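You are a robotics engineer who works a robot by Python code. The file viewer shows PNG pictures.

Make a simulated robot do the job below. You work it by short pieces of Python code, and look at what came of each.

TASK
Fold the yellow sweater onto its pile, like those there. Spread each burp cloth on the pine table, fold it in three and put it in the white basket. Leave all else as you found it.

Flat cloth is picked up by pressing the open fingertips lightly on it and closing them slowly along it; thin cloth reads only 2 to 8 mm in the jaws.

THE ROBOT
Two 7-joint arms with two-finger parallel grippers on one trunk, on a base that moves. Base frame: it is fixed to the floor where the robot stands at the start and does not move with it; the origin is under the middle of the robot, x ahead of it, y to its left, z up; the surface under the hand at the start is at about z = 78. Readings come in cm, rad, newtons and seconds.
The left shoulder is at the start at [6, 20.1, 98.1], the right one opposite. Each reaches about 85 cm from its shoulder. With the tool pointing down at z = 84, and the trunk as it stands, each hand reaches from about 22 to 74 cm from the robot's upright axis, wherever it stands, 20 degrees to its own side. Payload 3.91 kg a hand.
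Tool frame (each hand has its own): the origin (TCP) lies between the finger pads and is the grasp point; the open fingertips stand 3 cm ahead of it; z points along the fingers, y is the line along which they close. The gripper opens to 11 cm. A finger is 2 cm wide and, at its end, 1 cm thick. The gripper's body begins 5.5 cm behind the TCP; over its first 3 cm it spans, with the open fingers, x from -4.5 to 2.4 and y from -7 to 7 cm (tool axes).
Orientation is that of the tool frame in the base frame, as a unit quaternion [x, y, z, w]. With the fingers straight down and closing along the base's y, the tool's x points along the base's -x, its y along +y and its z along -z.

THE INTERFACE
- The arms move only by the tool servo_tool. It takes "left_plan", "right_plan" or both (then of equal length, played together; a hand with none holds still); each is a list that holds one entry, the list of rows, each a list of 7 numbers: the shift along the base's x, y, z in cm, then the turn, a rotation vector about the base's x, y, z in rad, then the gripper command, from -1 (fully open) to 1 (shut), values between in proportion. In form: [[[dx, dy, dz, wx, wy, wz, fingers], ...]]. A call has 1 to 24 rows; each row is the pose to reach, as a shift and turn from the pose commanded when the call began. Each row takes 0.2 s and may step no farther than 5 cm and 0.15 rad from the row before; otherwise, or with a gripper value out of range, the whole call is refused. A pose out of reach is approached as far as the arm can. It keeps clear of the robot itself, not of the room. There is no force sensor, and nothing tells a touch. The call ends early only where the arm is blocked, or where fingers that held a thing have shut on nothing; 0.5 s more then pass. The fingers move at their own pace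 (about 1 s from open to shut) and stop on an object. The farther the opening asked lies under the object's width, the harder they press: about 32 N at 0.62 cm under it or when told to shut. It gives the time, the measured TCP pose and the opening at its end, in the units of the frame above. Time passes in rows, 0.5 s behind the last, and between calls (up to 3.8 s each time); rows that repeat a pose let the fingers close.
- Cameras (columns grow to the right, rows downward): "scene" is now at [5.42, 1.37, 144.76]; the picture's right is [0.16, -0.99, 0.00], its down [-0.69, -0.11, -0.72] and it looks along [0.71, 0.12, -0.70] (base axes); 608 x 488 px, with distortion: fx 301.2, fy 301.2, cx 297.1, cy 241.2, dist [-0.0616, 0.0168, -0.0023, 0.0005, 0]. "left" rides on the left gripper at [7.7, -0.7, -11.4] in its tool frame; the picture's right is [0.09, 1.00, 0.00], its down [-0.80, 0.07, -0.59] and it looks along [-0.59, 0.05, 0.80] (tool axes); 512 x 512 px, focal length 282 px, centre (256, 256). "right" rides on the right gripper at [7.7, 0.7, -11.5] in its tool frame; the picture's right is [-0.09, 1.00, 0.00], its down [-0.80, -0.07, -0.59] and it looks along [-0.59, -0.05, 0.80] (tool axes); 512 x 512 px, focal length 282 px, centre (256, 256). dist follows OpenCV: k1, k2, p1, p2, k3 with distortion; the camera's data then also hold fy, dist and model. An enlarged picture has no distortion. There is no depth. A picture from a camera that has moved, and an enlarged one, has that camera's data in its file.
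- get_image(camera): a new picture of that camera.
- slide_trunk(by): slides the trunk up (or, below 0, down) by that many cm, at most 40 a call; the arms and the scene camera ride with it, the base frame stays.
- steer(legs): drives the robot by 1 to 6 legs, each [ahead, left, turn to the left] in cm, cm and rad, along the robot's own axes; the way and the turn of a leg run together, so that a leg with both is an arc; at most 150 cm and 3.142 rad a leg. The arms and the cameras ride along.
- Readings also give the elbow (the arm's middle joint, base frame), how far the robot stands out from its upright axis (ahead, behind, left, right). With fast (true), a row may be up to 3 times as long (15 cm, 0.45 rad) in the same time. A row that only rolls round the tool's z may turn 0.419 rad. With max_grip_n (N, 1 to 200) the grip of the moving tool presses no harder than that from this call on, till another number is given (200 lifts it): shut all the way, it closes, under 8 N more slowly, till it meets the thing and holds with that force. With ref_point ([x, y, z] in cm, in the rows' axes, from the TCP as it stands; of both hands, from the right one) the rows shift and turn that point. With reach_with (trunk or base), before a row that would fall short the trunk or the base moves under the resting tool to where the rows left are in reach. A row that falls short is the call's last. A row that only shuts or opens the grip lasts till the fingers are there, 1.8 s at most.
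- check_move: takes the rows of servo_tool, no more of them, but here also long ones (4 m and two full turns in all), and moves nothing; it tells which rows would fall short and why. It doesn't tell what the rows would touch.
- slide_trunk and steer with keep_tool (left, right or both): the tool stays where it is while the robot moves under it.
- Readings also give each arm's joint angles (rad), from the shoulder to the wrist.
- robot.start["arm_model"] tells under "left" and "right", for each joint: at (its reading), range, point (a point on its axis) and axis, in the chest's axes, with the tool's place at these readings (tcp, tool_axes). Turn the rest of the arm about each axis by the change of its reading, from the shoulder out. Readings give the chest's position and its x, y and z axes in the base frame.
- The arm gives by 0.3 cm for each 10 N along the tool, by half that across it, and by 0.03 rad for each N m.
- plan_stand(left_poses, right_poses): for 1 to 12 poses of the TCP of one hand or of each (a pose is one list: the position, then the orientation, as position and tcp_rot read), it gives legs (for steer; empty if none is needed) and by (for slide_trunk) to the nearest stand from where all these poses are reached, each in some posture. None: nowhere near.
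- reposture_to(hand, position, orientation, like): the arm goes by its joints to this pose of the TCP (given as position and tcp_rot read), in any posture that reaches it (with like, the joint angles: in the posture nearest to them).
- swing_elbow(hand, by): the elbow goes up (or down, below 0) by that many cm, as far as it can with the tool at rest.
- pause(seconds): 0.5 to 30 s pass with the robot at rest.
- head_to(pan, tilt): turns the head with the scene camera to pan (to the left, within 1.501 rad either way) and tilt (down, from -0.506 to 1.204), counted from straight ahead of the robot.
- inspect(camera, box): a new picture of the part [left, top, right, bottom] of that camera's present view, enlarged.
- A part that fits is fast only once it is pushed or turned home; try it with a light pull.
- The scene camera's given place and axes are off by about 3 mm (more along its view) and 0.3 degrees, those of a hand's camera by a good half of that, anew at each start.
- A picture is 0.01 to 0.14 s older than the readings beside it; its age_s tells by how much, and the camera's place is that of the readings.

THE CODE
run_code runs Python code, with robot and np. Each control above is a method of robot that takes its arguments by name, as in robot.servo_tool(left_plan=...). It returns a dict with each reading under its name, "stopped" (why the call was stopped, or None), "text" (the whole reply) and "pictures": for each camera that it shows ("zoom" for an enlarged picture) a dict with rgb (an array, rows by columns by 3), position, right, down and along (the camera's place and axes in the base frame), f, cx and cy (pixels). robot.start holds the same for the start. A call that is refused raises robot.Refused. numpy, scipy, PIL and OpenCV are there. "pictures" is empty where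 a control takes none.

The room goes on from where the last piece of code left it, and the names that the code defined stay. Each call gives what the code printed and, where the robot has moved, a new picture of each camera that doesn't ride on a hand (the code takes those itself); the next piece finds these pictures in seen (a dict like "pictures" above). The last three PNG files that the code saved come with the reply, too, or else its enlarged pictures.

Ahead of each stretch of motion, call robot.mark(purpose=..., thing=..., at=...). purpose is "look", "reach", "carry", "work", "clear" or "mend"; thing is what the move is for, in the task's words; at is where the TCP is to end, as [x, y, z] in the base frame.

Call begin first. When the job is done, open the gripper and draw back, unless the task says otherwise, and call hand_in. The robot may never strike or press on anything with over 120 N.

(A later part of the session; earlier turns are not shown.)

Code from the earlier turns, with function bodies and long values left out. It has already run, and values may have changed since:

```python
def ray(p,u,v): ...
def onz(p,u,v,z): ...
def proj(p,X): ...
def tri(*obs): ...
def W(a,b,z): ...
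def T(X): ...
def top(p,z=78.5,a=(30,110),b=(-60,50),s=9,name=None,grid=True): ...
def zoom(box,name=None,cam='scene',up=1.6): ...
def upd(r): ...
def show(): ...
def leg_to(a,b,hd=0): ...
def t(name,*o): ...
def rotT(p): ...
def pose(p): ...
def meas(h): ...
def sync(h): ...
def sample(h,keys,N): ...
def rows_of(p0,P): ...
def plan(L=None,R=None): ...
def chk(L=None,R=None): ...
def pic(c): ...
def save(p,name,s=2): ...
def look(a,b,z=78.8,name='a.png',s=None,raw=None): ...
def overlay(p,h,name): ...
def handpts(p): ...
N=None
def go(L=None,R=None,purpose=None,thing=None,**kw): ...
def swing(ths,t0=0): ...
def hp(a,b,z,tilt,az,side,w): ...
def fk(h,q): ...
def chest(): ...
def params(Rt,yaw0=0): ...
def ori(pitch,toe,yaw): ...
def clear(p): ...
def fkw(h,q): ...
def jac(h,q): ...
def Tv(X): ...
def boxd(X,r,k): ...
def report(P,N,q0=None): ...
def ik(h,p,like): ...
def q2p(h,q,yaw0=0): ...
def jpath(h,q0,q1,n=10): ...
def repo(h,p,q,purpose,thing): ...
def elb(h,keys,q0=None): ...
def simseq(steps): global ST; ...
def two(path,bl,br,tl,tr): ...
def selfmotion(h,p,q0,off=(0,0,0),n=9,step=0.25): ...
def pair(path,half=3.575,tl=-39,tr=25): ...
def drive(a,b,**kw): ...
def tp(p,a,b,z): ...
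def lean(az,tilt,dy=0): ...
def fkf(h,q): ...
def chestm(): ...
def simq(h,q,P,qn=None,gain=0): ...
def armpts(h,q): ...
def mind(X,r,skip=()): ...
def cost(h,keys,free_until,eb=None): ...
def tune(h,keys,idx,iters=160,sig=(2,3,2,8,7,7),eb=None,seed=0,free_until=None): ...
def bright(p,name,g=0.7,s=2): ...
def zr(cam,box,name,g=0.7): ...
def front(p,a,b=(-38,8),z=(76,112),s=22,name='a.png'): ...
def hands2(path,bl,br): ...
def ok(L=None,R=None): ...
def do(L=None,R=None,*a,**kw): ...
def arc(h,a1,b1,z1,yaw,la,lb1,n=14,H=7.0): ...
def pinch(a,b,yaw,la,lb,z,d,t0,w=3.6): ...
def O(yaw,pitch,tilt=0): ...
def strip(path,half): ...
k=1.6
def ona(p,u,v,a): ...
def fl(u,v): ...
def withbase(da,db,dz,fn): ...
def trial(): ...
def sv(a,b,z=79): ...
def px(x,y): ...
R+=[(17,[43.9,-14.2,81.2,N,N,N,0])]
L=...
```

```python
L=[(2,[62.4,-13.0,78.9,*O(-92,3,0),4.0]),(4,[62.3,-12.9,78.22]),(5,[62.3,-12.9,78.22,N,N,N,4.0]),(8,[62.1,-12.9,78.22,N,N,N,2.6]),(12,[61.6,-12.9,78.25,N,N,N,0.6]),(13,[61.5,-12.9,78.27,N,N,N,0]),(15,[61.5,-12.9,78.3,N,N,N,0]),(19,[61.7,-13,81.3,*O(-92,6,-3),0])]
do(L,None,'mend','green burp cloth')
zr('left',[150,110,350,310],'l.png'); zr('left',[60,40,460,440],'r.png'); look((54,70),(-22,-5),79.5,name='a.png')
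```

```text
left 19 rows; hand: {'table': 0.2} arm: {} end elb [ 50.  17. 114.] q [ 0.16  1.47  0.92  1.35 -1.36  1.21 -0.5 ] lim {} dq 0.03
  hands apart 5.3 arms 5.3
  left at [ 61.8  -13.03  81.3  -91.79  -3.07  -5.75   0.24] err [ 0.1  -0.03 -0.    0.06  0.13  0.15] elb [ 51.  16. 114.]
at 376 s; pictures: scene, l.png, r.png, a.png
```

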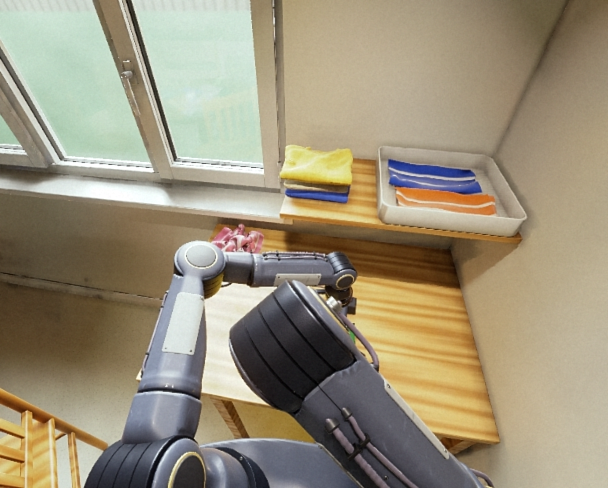

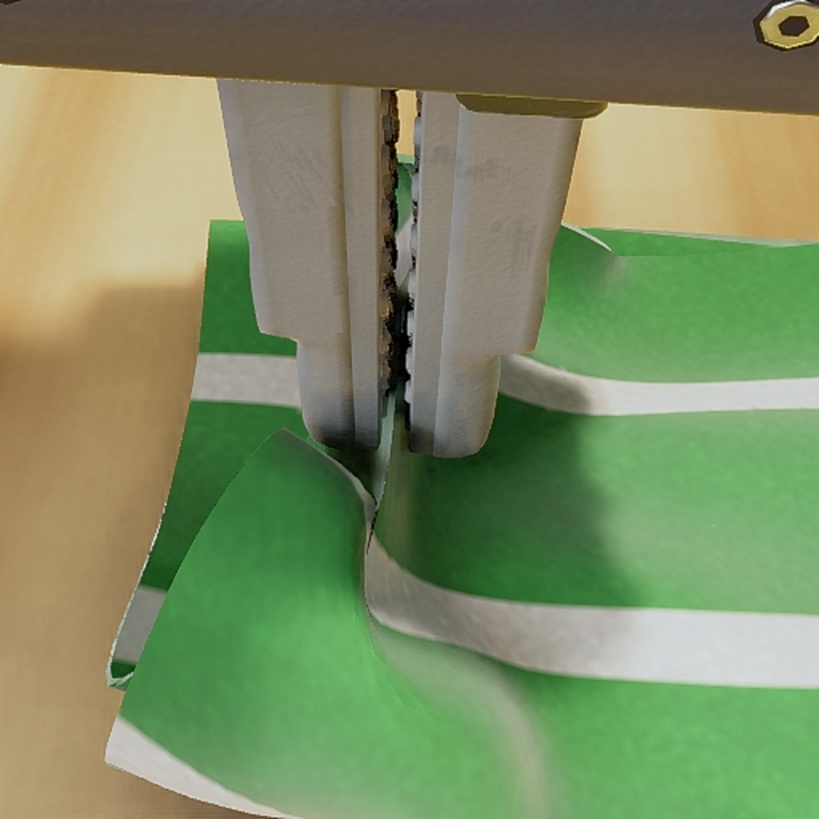

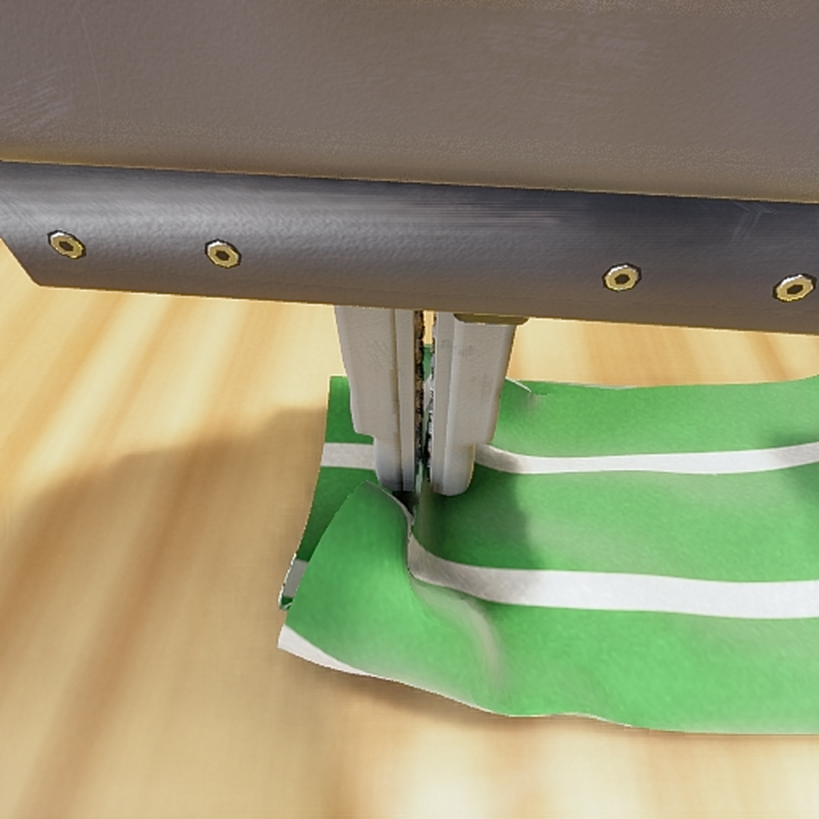

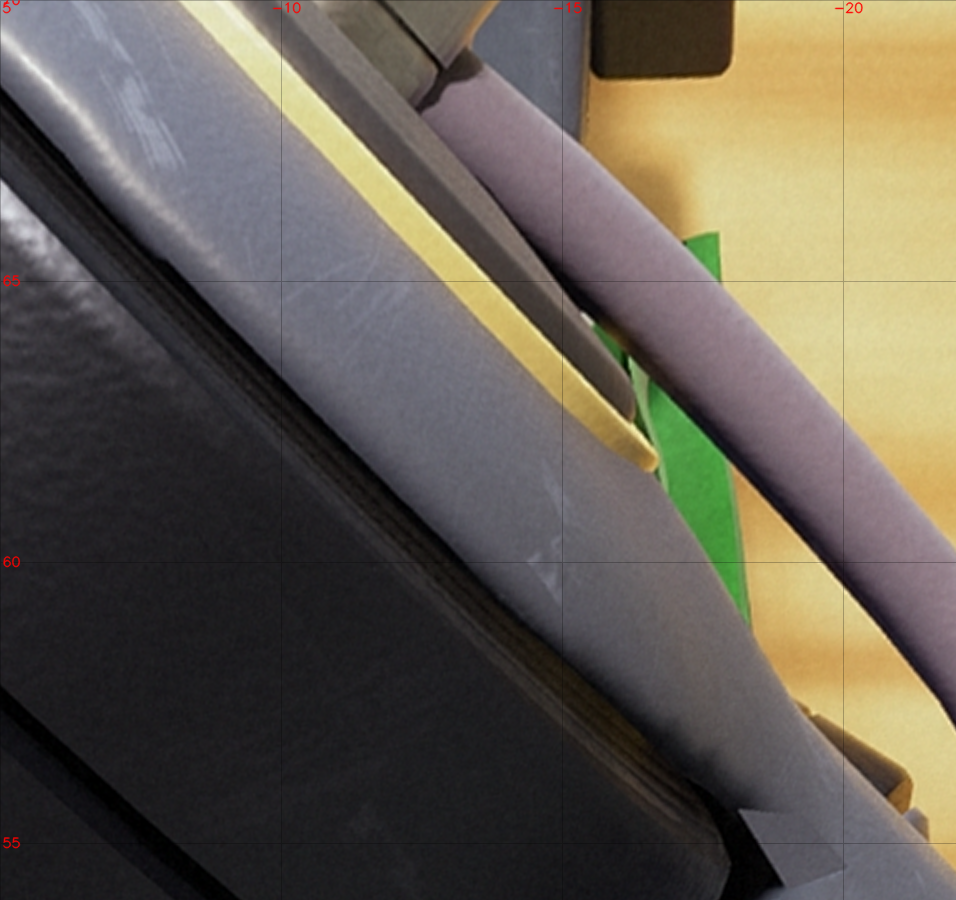

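```python
C0=strip([(6,53.6,-15,88.5,-82,(12,5),(5,5))],9.1)
do(*C0,'carry','green burp cloth')
zr('left',[60,40,460,440],'l.png'); zr('right',[60,40,460,440],'r.png'); zr('left',[190,100,350,260],'a.png')
```

```text
left 6 rows; hand: {} arm: {} end elb [ 50.  19. 117.] q [ 0.2   1.36  1.02  1.38 -1.24  1.24 -0.37] lim {} dq 0.03
  right 6 rows; hand: {} arm: {} end elb [ 24.  -7. 136.] q [-1.35  1.13 -1.    2.21  1.01  0.56  1.1 ] lim {} dq 0.06
  hands apart 5.6 arms 5.6
  left at [ 62.69 -13.75  88.53 -81.52  -3.34 -12.63   0.24] err [ 0.07 -0.02  0.03 -0.04 -0.13 -0.05] elb [ 50.  19. 116.]
  right at [ 44.56 -16.25  88.54 -82.13   5.69  -4.34   0.32] err [-0.02  0.02  0.04  0.09  0.05 -0.08] elb [ 24.  -7. 136.]
at 378 s; pictures: scene, l.png, r.png, a.png
```

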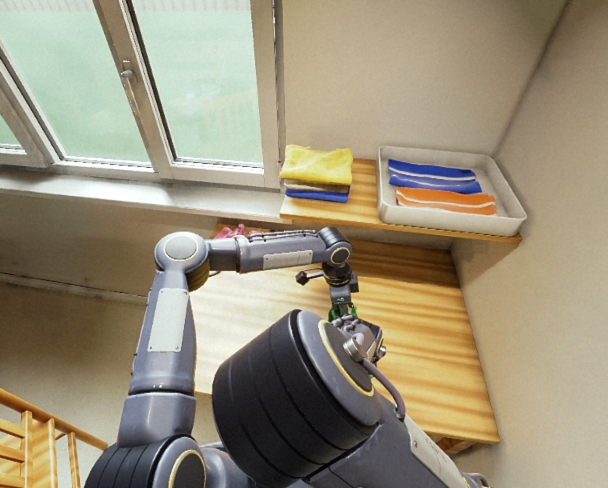

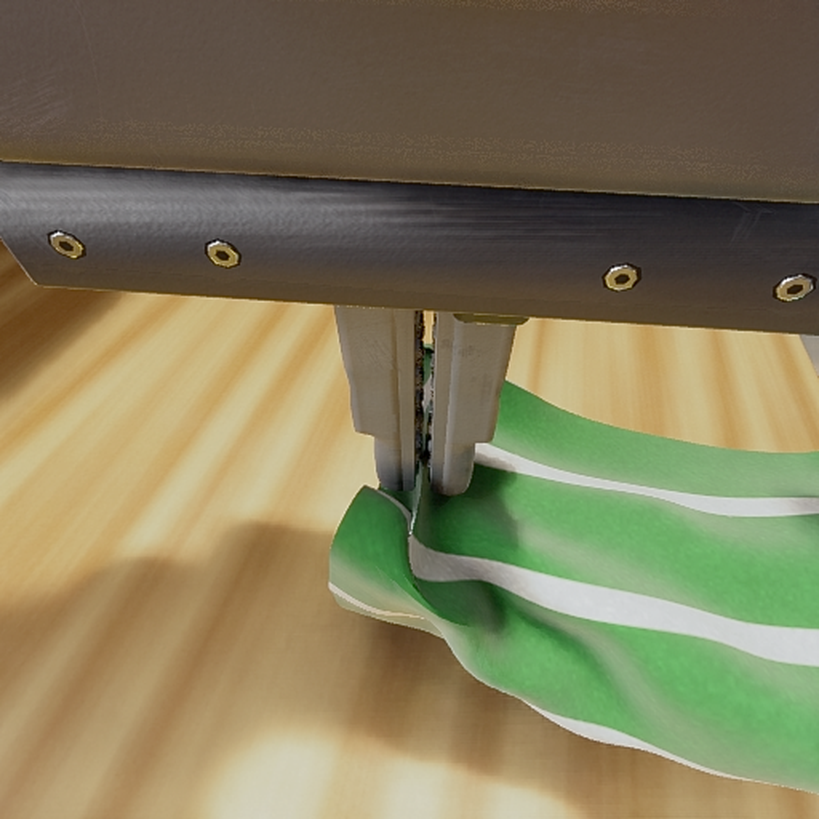

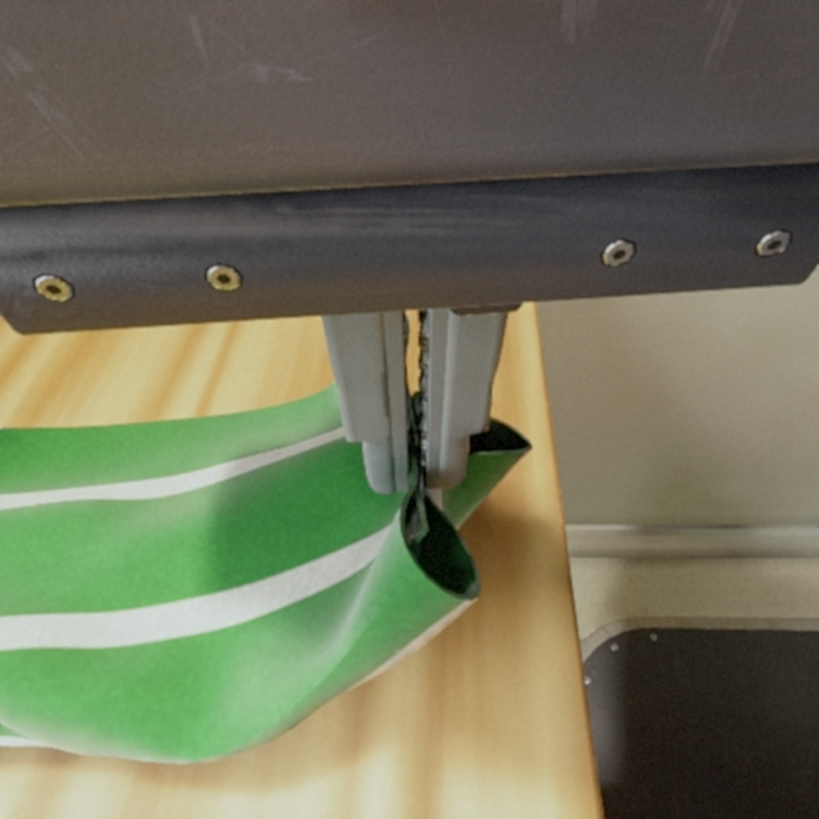

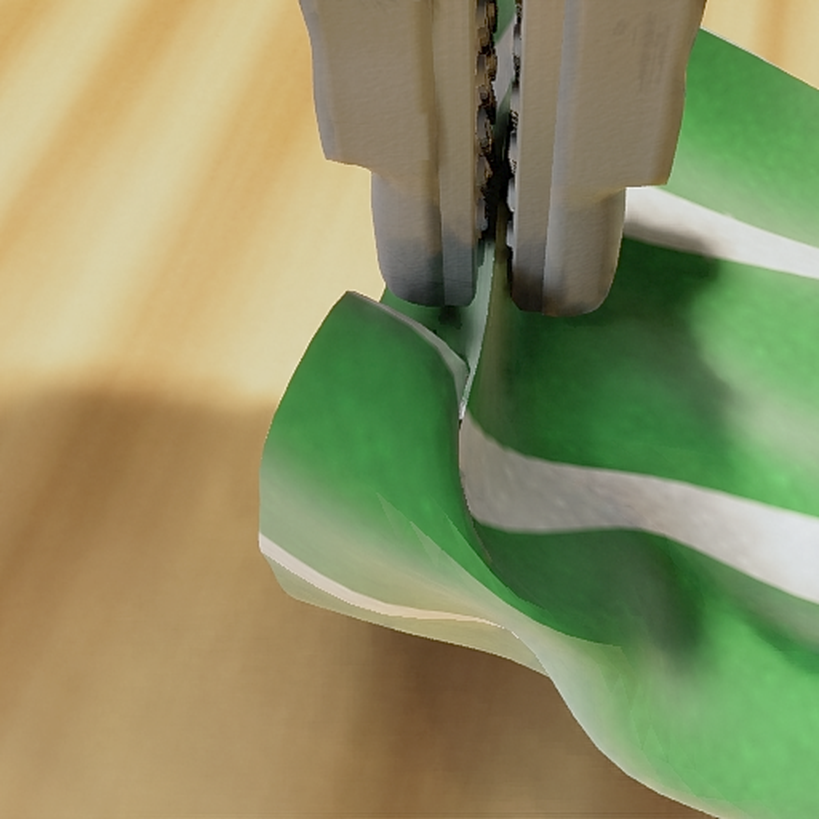

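```python
C1=strip([(7,61,-25,101,-35,(20,14),(10,2)),(15,66.5,-31,126,0,(28,24),(16,-4))],9.3)
do(*C1,'carry','green burp cloth')
pl=zr('left',[60,40,460,440],'l.png'); pr=zr('right',[60,40,460,440],'r.png'); ps=zoom([370,160,530,280],'a.png')
```

```text
left 15 rows; hand: {'shelf': 3.1} arm: {} end elb [ 42.  10. 135.] q [-0.32  0.87  1.04  0.99 -1.19  1.45  1.12] lim {} dq 0.14
  right 15 rows; hand: {} arm: {} end elb [ 27. -30. 145.] q [-0.86  0.46 -1.24  1.2   0.16  1.24 -0.32] lim {} dq 0.14
  hands apart 5.0 arms 5.0
  left at [ 66.58 -21.69 126.05   3.89  28.49 -14.73   0.24] err [ 0.08  0.01  0.05 -0.12  0.15 -0.04] elb [ 41.  10. 136.]
  right at [ 66.52 -40.26 125.9    0.8   23.87  -3.43   0.32] err [ 0.02  0.04 -0.1  -0.05 -0.14  0.33] elb [ 27. -30. 145.]
at 383 s; pictures: scene, l.png, r.png, a.png
```

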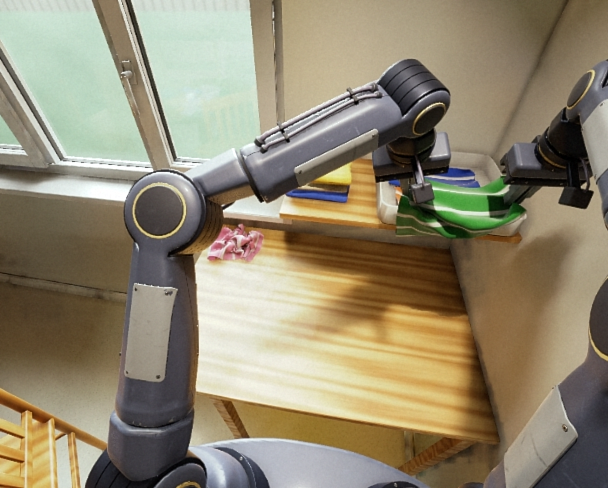

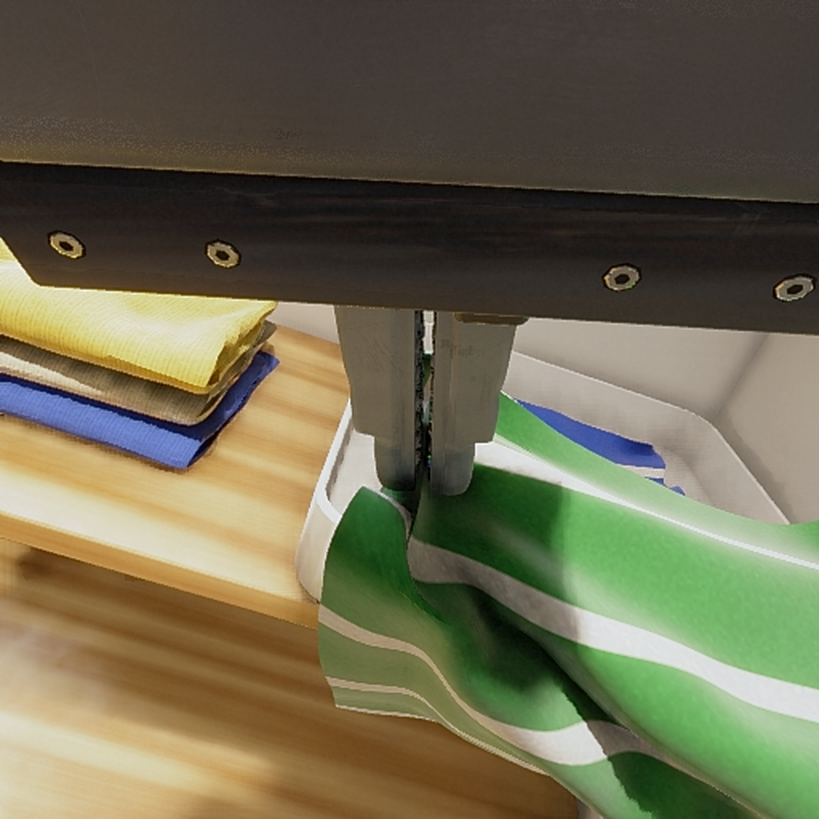

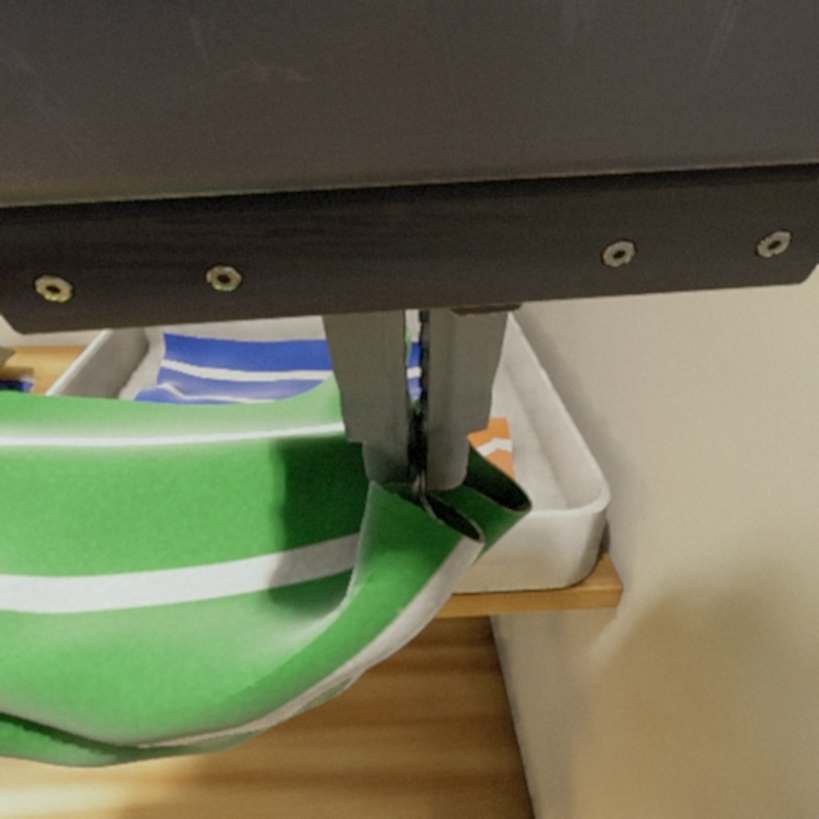

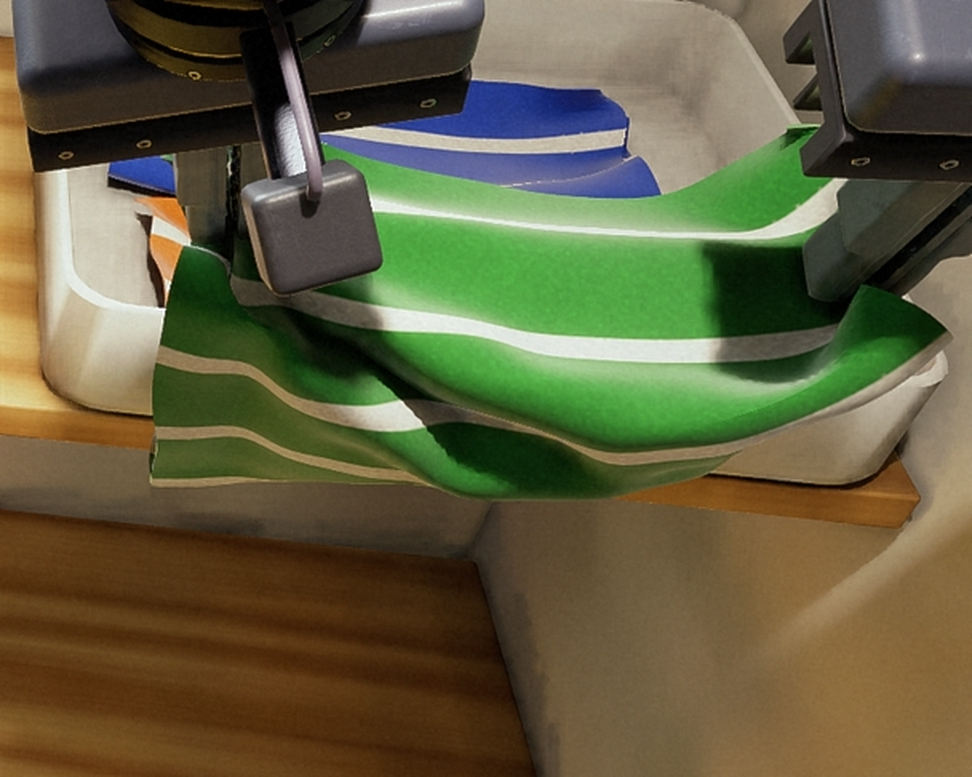

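```python
t('s3',(ps,157/k,355/k),(pl,*fl(319,612)))
t('s4',(ps,156/k,433/k),(pl,*fl(327,681)))
t('s5',(ps,150/k,483/k),(pl,*fl(336,707)))
t('top end',(ps,183/k,245/k),(pl,*fl(364,486)))
t('R fold2',(ps,951/k,335/k),(pr,*fl(484,540)))
t('R fold1',(ps,945/k,372/k),(pr,*fl(530,508)))
zoom([388,190,470,245],'a.png'); zr('left',[150,60,350,220],'l.png')
```

```text
s3 [ 63.85 -20.3  122.7 ] [0.1, 0.1]
s4 [ 65.21 -21.35 118.31] [0.08, 0.08]
s5 [ 67.38 -22.28 114.03] [0.12, 0.12]
top end [ 65.02 -20.36 126.15] [0.15, 0.15]
R fold2 [ 61.81 -41.04 127.7 ] [0.15, 0.15]
R fold1 [ 65.23 -43.5  124.59] [0.43, 0.43]
at 383 s; pictures: a.png, l.png
```

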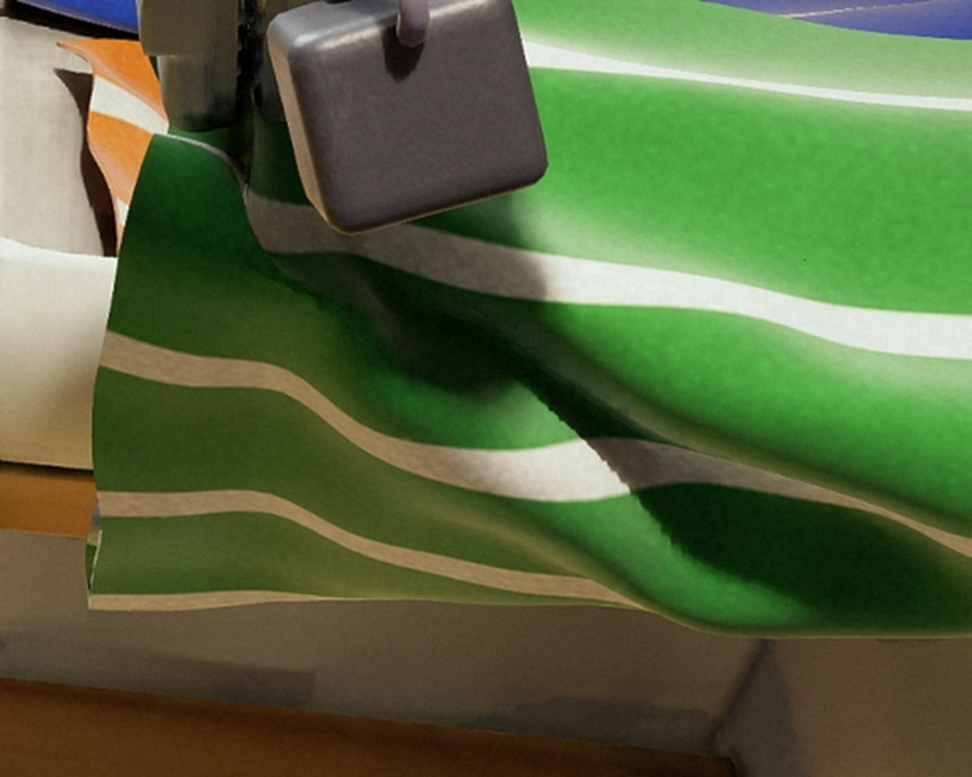

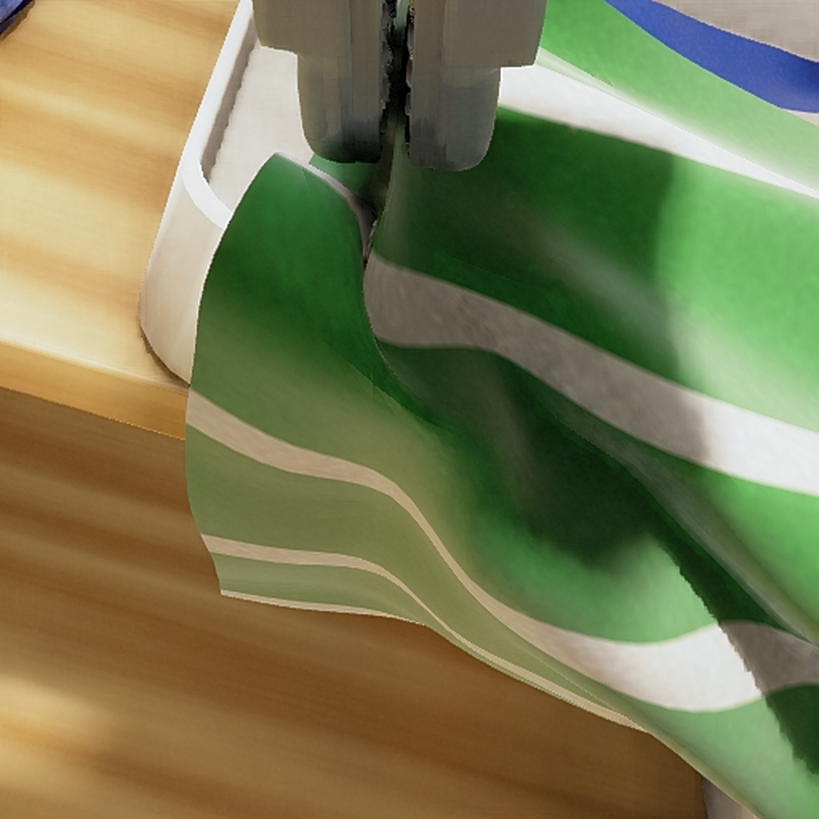

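```python
L=[(6,[65,-18.5,112,*O(0,20,-10),0]),(12,[65.2,-15.5,95,*O(0,16,-6),0]),(14,[64.8,-15,90.3,*O(0,14,-5),0]),(17,[60.8,-15,86.7,*O(0,12,-5),0]),(20,[56.8,-15,83.3,*O(0,9,-5),0]),(23,[58,-14.8,81.2,*O(0,6,-5),0]),(26,[60.2,-14.7,79.4,*O(0,4,-4),0])]
R=[(6,[64.5,-37.1,112,*O(0,14,-1),0]),(12,[63.8,-34.1,95,*O(0,10,3),0]),(14,[63.3,-33.6,90.3,*O(0,9,4),0]),(17,[60.8,-33.6,86.5,*O(0,7,4),0]),(20,[59,-33.5,83,*O(0,5,4),0]),(23,[59.4,-33.6,81,*O(0,4,4),0]),(26,[60.2,-33.7,79.4,*O(0,3,4),0])]
do(L,R,'mend','green burp cloth')
pl=zr('left',[60,40,460,440],'l.png'); pr=zr('right',[60,40,460,440],'r.png'); look((48,72),(-42,-6),78.6,name='a.png')
```

```text
left 26 rows; hand: {'table': 1.3} arm: {} end elb [ 51.  13. 118.] q [ 0.03  1.38  0.68  1.47 -1.38  0.98  1.3 ] lim {} dq 0.06
  right 26 rows; hand: {'table': 1.3} arm: {} end elb [ 46. -29. 130.] q [-0.26  1.06 -0.64  1.7   0.61  0.48 -0.62] lim {} dq 0.06
  hands apart 5.8 arms 5.8
  left at [ 60.18 -14.69  79.43   0.33   4.26  -4.2    0.24] err [-0.02  0.01  0.03  0.19  0.26 -0.21] elb [ 50.  13. 118.]
  right at [ 60.16 -33.59  79.38  -0.15   3.03   4.07   0.32] err [-0.04  0.11 -0.02 -0.04  0.03  0.07] elb [ 46. -29. 130.]
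at 389 s; pictures: scene, l.png, r.png, a.png
```

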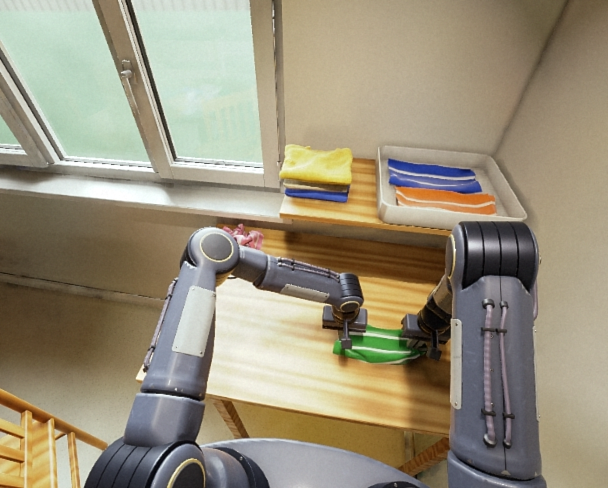

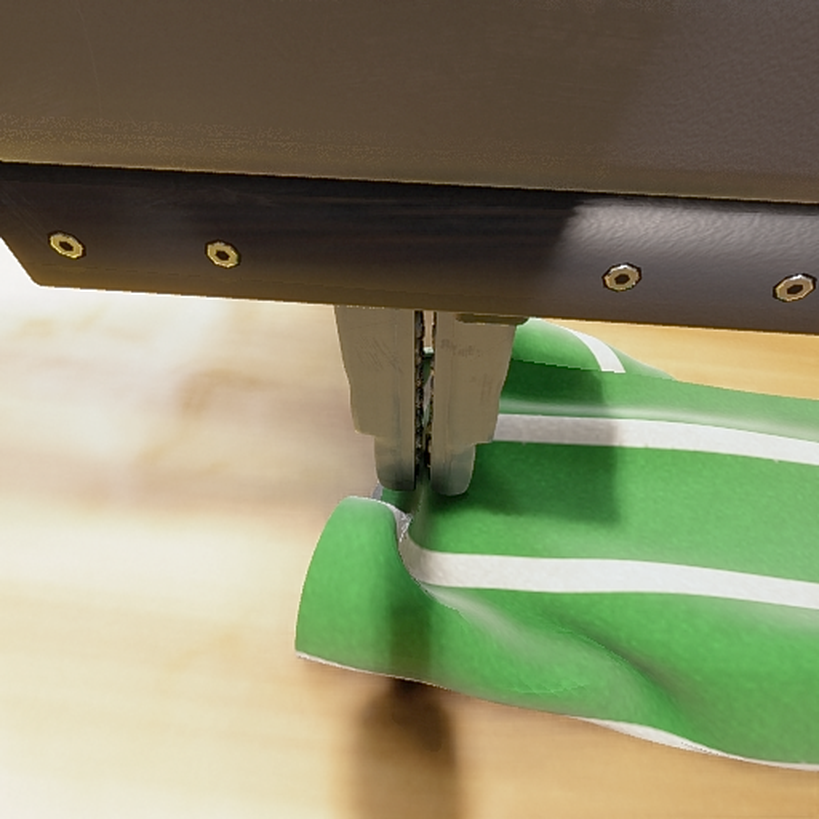

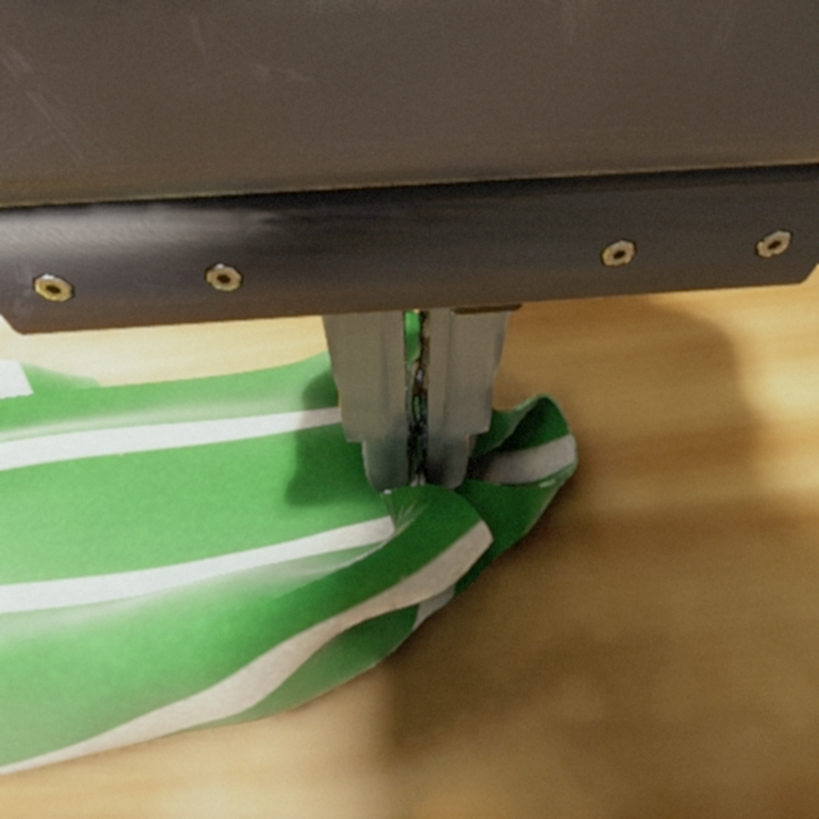

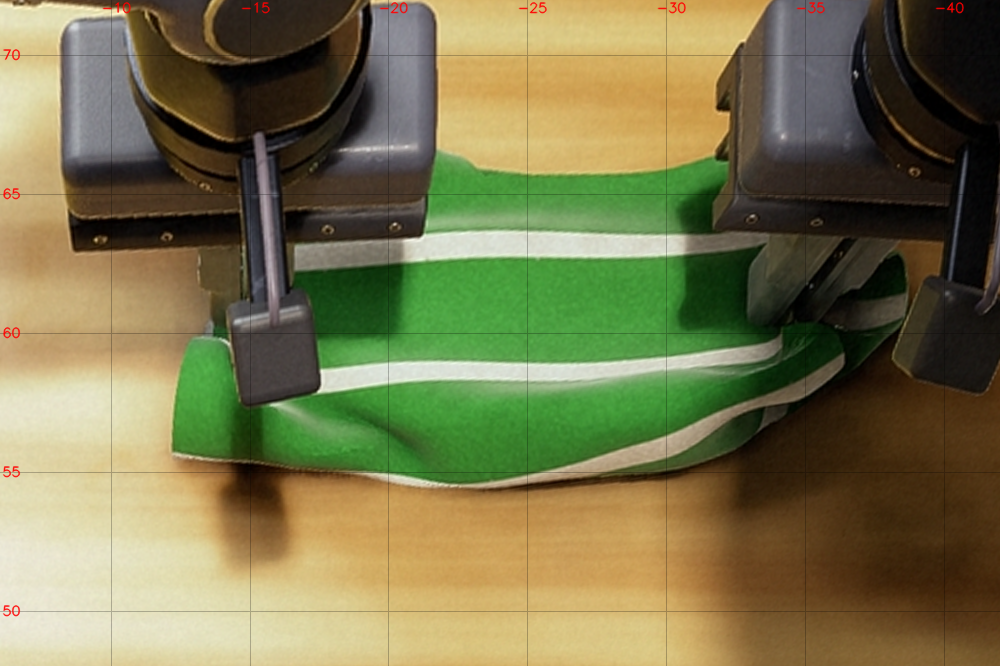

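```python
L=[(3,[60.2,-14.0,79.3,*O(0,4,-3),3.0]),(6,[60.2,-11.3,79.3,*O(0,4,-2),3.2]),(11,[62,-8.5,85.5,*O(0,8,-8),4.4])]
R=[(3,[60.2,-34.4,79.3,*O(0,3,3),3.0]),(6,[60.2,-37.5,79.3,*O(0,3,2),3.2]),(11,[62,-39.5,85.5,*O(0,8,4),4.4])]
do(L,R,'mend','green burp cloth')
pl=zr('left',[60,0,511,400],'l.png'); pr=zr('right',[0,0,450,400],'r.png'); look((48,72),(-42,-6),78.6,name='a.png')
```

```text
left 11 rows; hand: {'table': 1.1} arm: {} end elb [ 48.  21. 122.] q [ 0.21  1.18  0.77  1.65 -1.37  0.94  1.23] lim {} dq 0.04
  right 11 rows; hand: {'table': 1.1} arm: {} end elb [ 43. -32. 134.] q [-0.22  0.88 -0.71  1.71  0.58  0.54 -0.72] lim {} dq 0.04
  hands apart 6.4 arms 6.4
  left at [62.01 -8.45 85.54  0.39  7.81 -7.84  4.44] err [ 0.01  0.05  0.04 -0.17 -0.21  0.11] elb [ 48.  21. 122.]
  right at [ 61.94 -39.45  85.48  -0.11   8.11   3.91   4.41] err [-0.06  0.05 -0.02  0.17  0.1  -0.07] elb [ 43. -33. 134.]
at 392 s; pictures: scene, l.png, r.png, a.png
```

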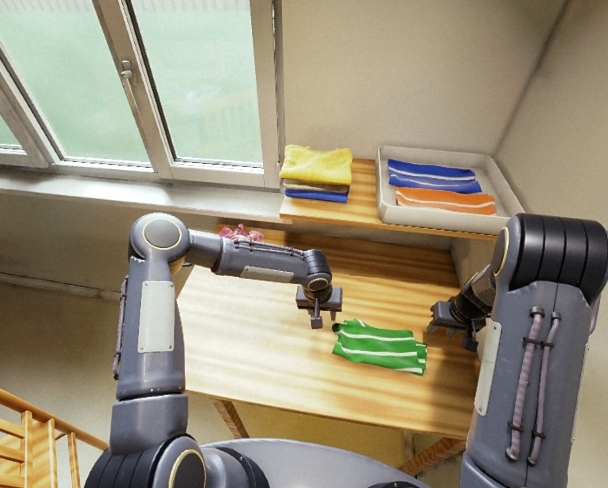

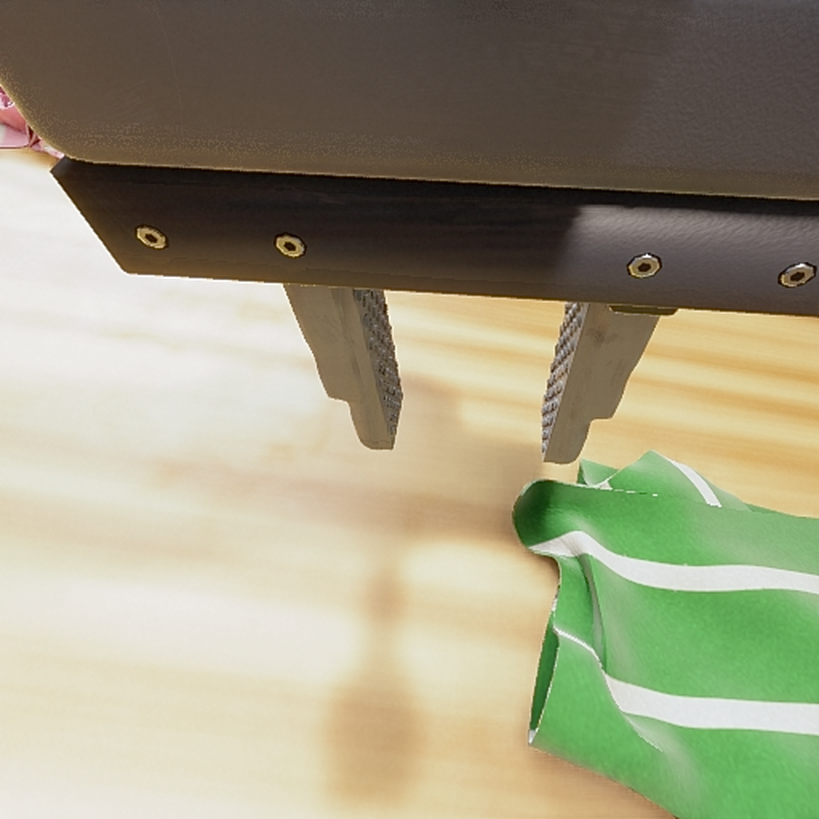

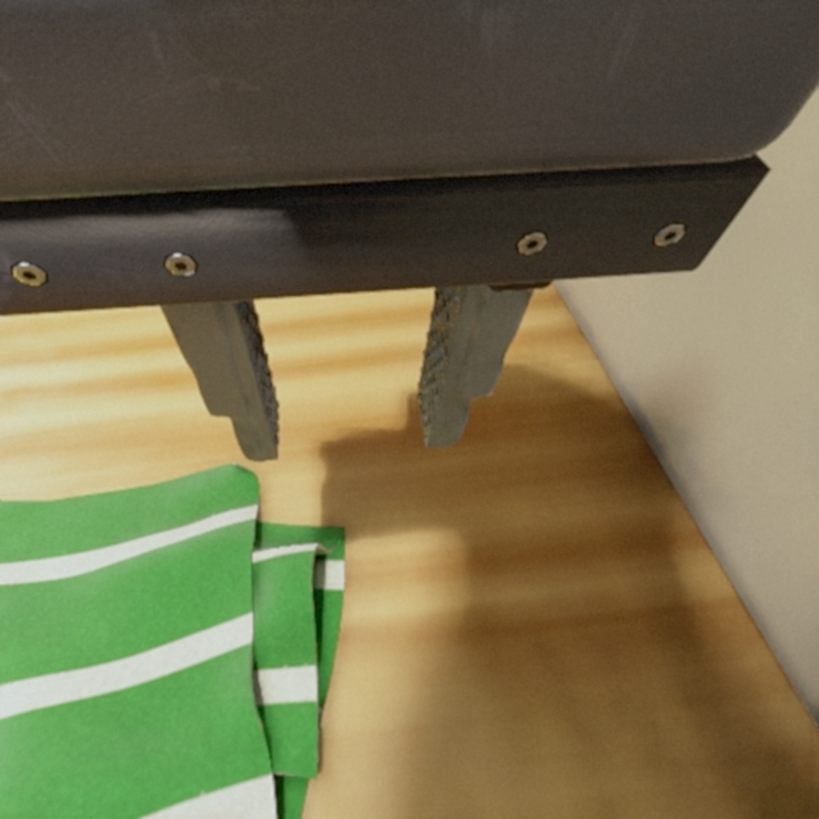

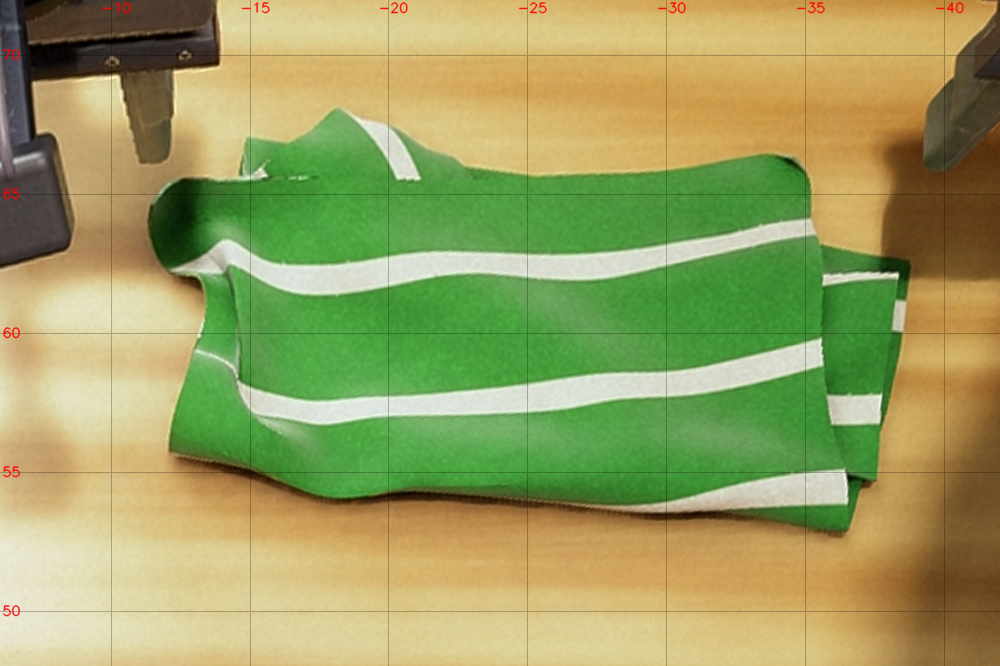

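```python
L=[(5,[63.6,-12.6,82.3,*O(0,8,-1),3.8])]; R=[(5,[64.4,-34.3,82.3,*O(0,6,0.6),3.6])]
do(L,R,'mend','green burp cloth')
pl=zr('left',[130,80,400,320],'l.png'); top(pic('left'),78.6,(56,72),(-22,-6),45,'b.png'); top(pic('right'),78.5,(56,72),(-42,-26),45,'c.png');
```

```text
left 5 rows; hand: {} arm: {} end elb [ 50.  14. 120.] q [ 0.02  1.32  0.69  1.44 -1.39  1.04  1.27] lim {} dq 0.05
  right 5 rows; hand: {} arm: {} end elb [ 45. -27. 131.] q [-0.33  1.06 -0.72  1.61  0.57  0.54 -0.53] lim {} dq 0.04
  left at [ 63.65 -12.57  82.3   -0.11   8.01  -0.71   3.92] err [ 0.05  0.03 -0.   -0.18  0.01  0.28] elb [ 50.  14. 120.]
  right at [ 64.33 -34.22  82.29  -0.02   5.92   0.87   3.5 ] err [-0.07  0.08 -0.01  0.02 -0.08  0.28] elb [ 45. -27. 131.]
at 394 s; pictures: scene, l.png, b.png, c.png
```

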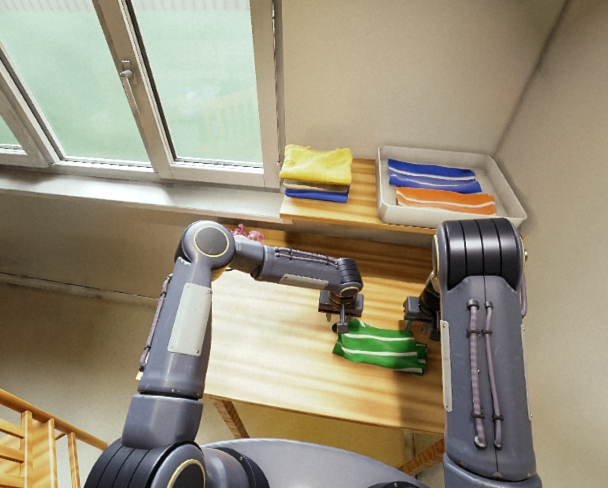

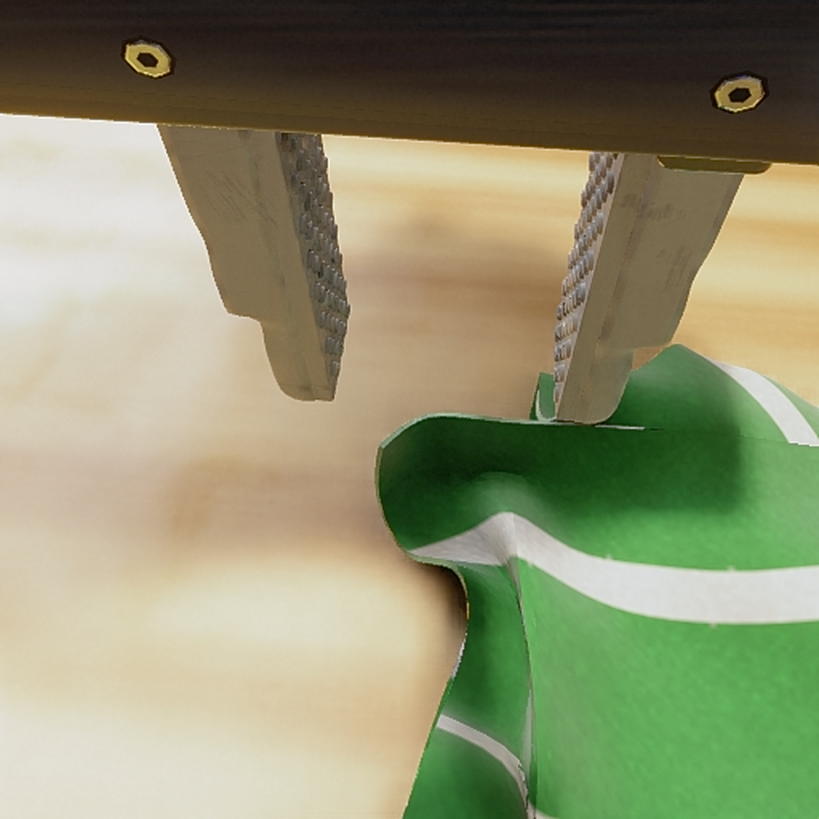

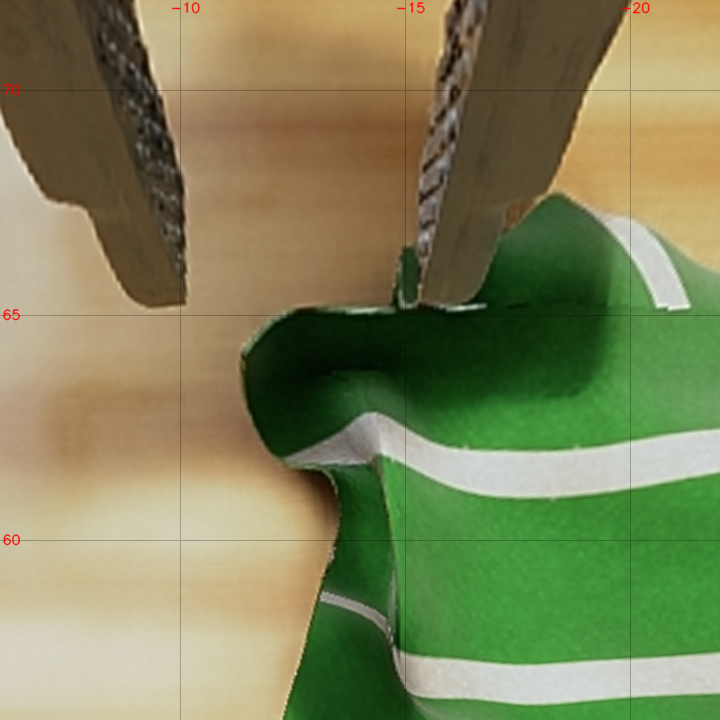

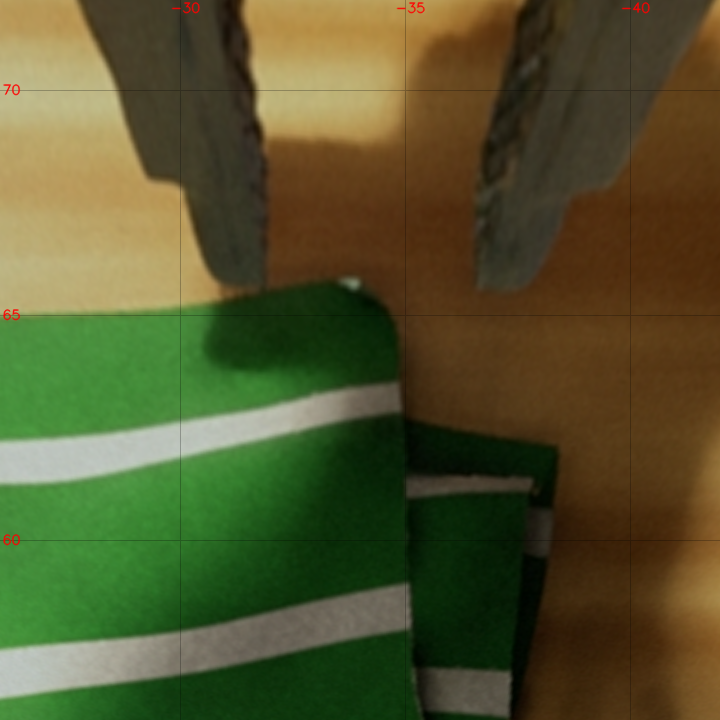

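```python
L=pinch(63.1,-12.3,*O(0,8,-0.6),78.4,(0,-0.8),2,w=3.8); R=pinch(63.9,-33.8,*O(0,6,0.6),78.1,(0,1.0),2)
L+=[(16,[62.5,-13.1,82.5,N,N,N,0])]; R+=[(16,[62.8,-32.8,82.5,N,N,N,0])]
do(L,R,'mend','green burp cloth')
zr('left',[130,80,400,320],'l.png'); zr('right',[130,80,400,320],'r.png'); look((48,72),(-42,-6),78.6,name='a.png')
```

```text
left 16 rows; hand: {'table': 0.2} arm: {} end elb [ 50.  13. 120.] q [ 0.01  1.32  0.7   1.48 -1.4   1.05  1.31] lim {} dq 0.03
  right 16 rows; hand: {'table': -0.0} arm: {} end elb [ 45. -26. 132.] q [-0.38  1.05 -0.73  1.68  0.6   0.5  -0.53] lim {} dq 0.04
  hands apart 5.9 arms 5.9
  left at [ 62.5  -13.15  82.55  -0.11   7.79  -0.68   0.17] err [-0.   -0.05  0.05 -0.15 -0.22 -0.08] elb [ 50.  13. 120.]
  right at [ 62.74 -32.77  82.46  -0.13   5.87   0.53   0.28] err [-0.06  0.03 -0.04 -0.1  -0.13 -0.07] elb [ 44. -26. 132.]
at 399 s; pictures: scene, l.png, r.png, a.png
```

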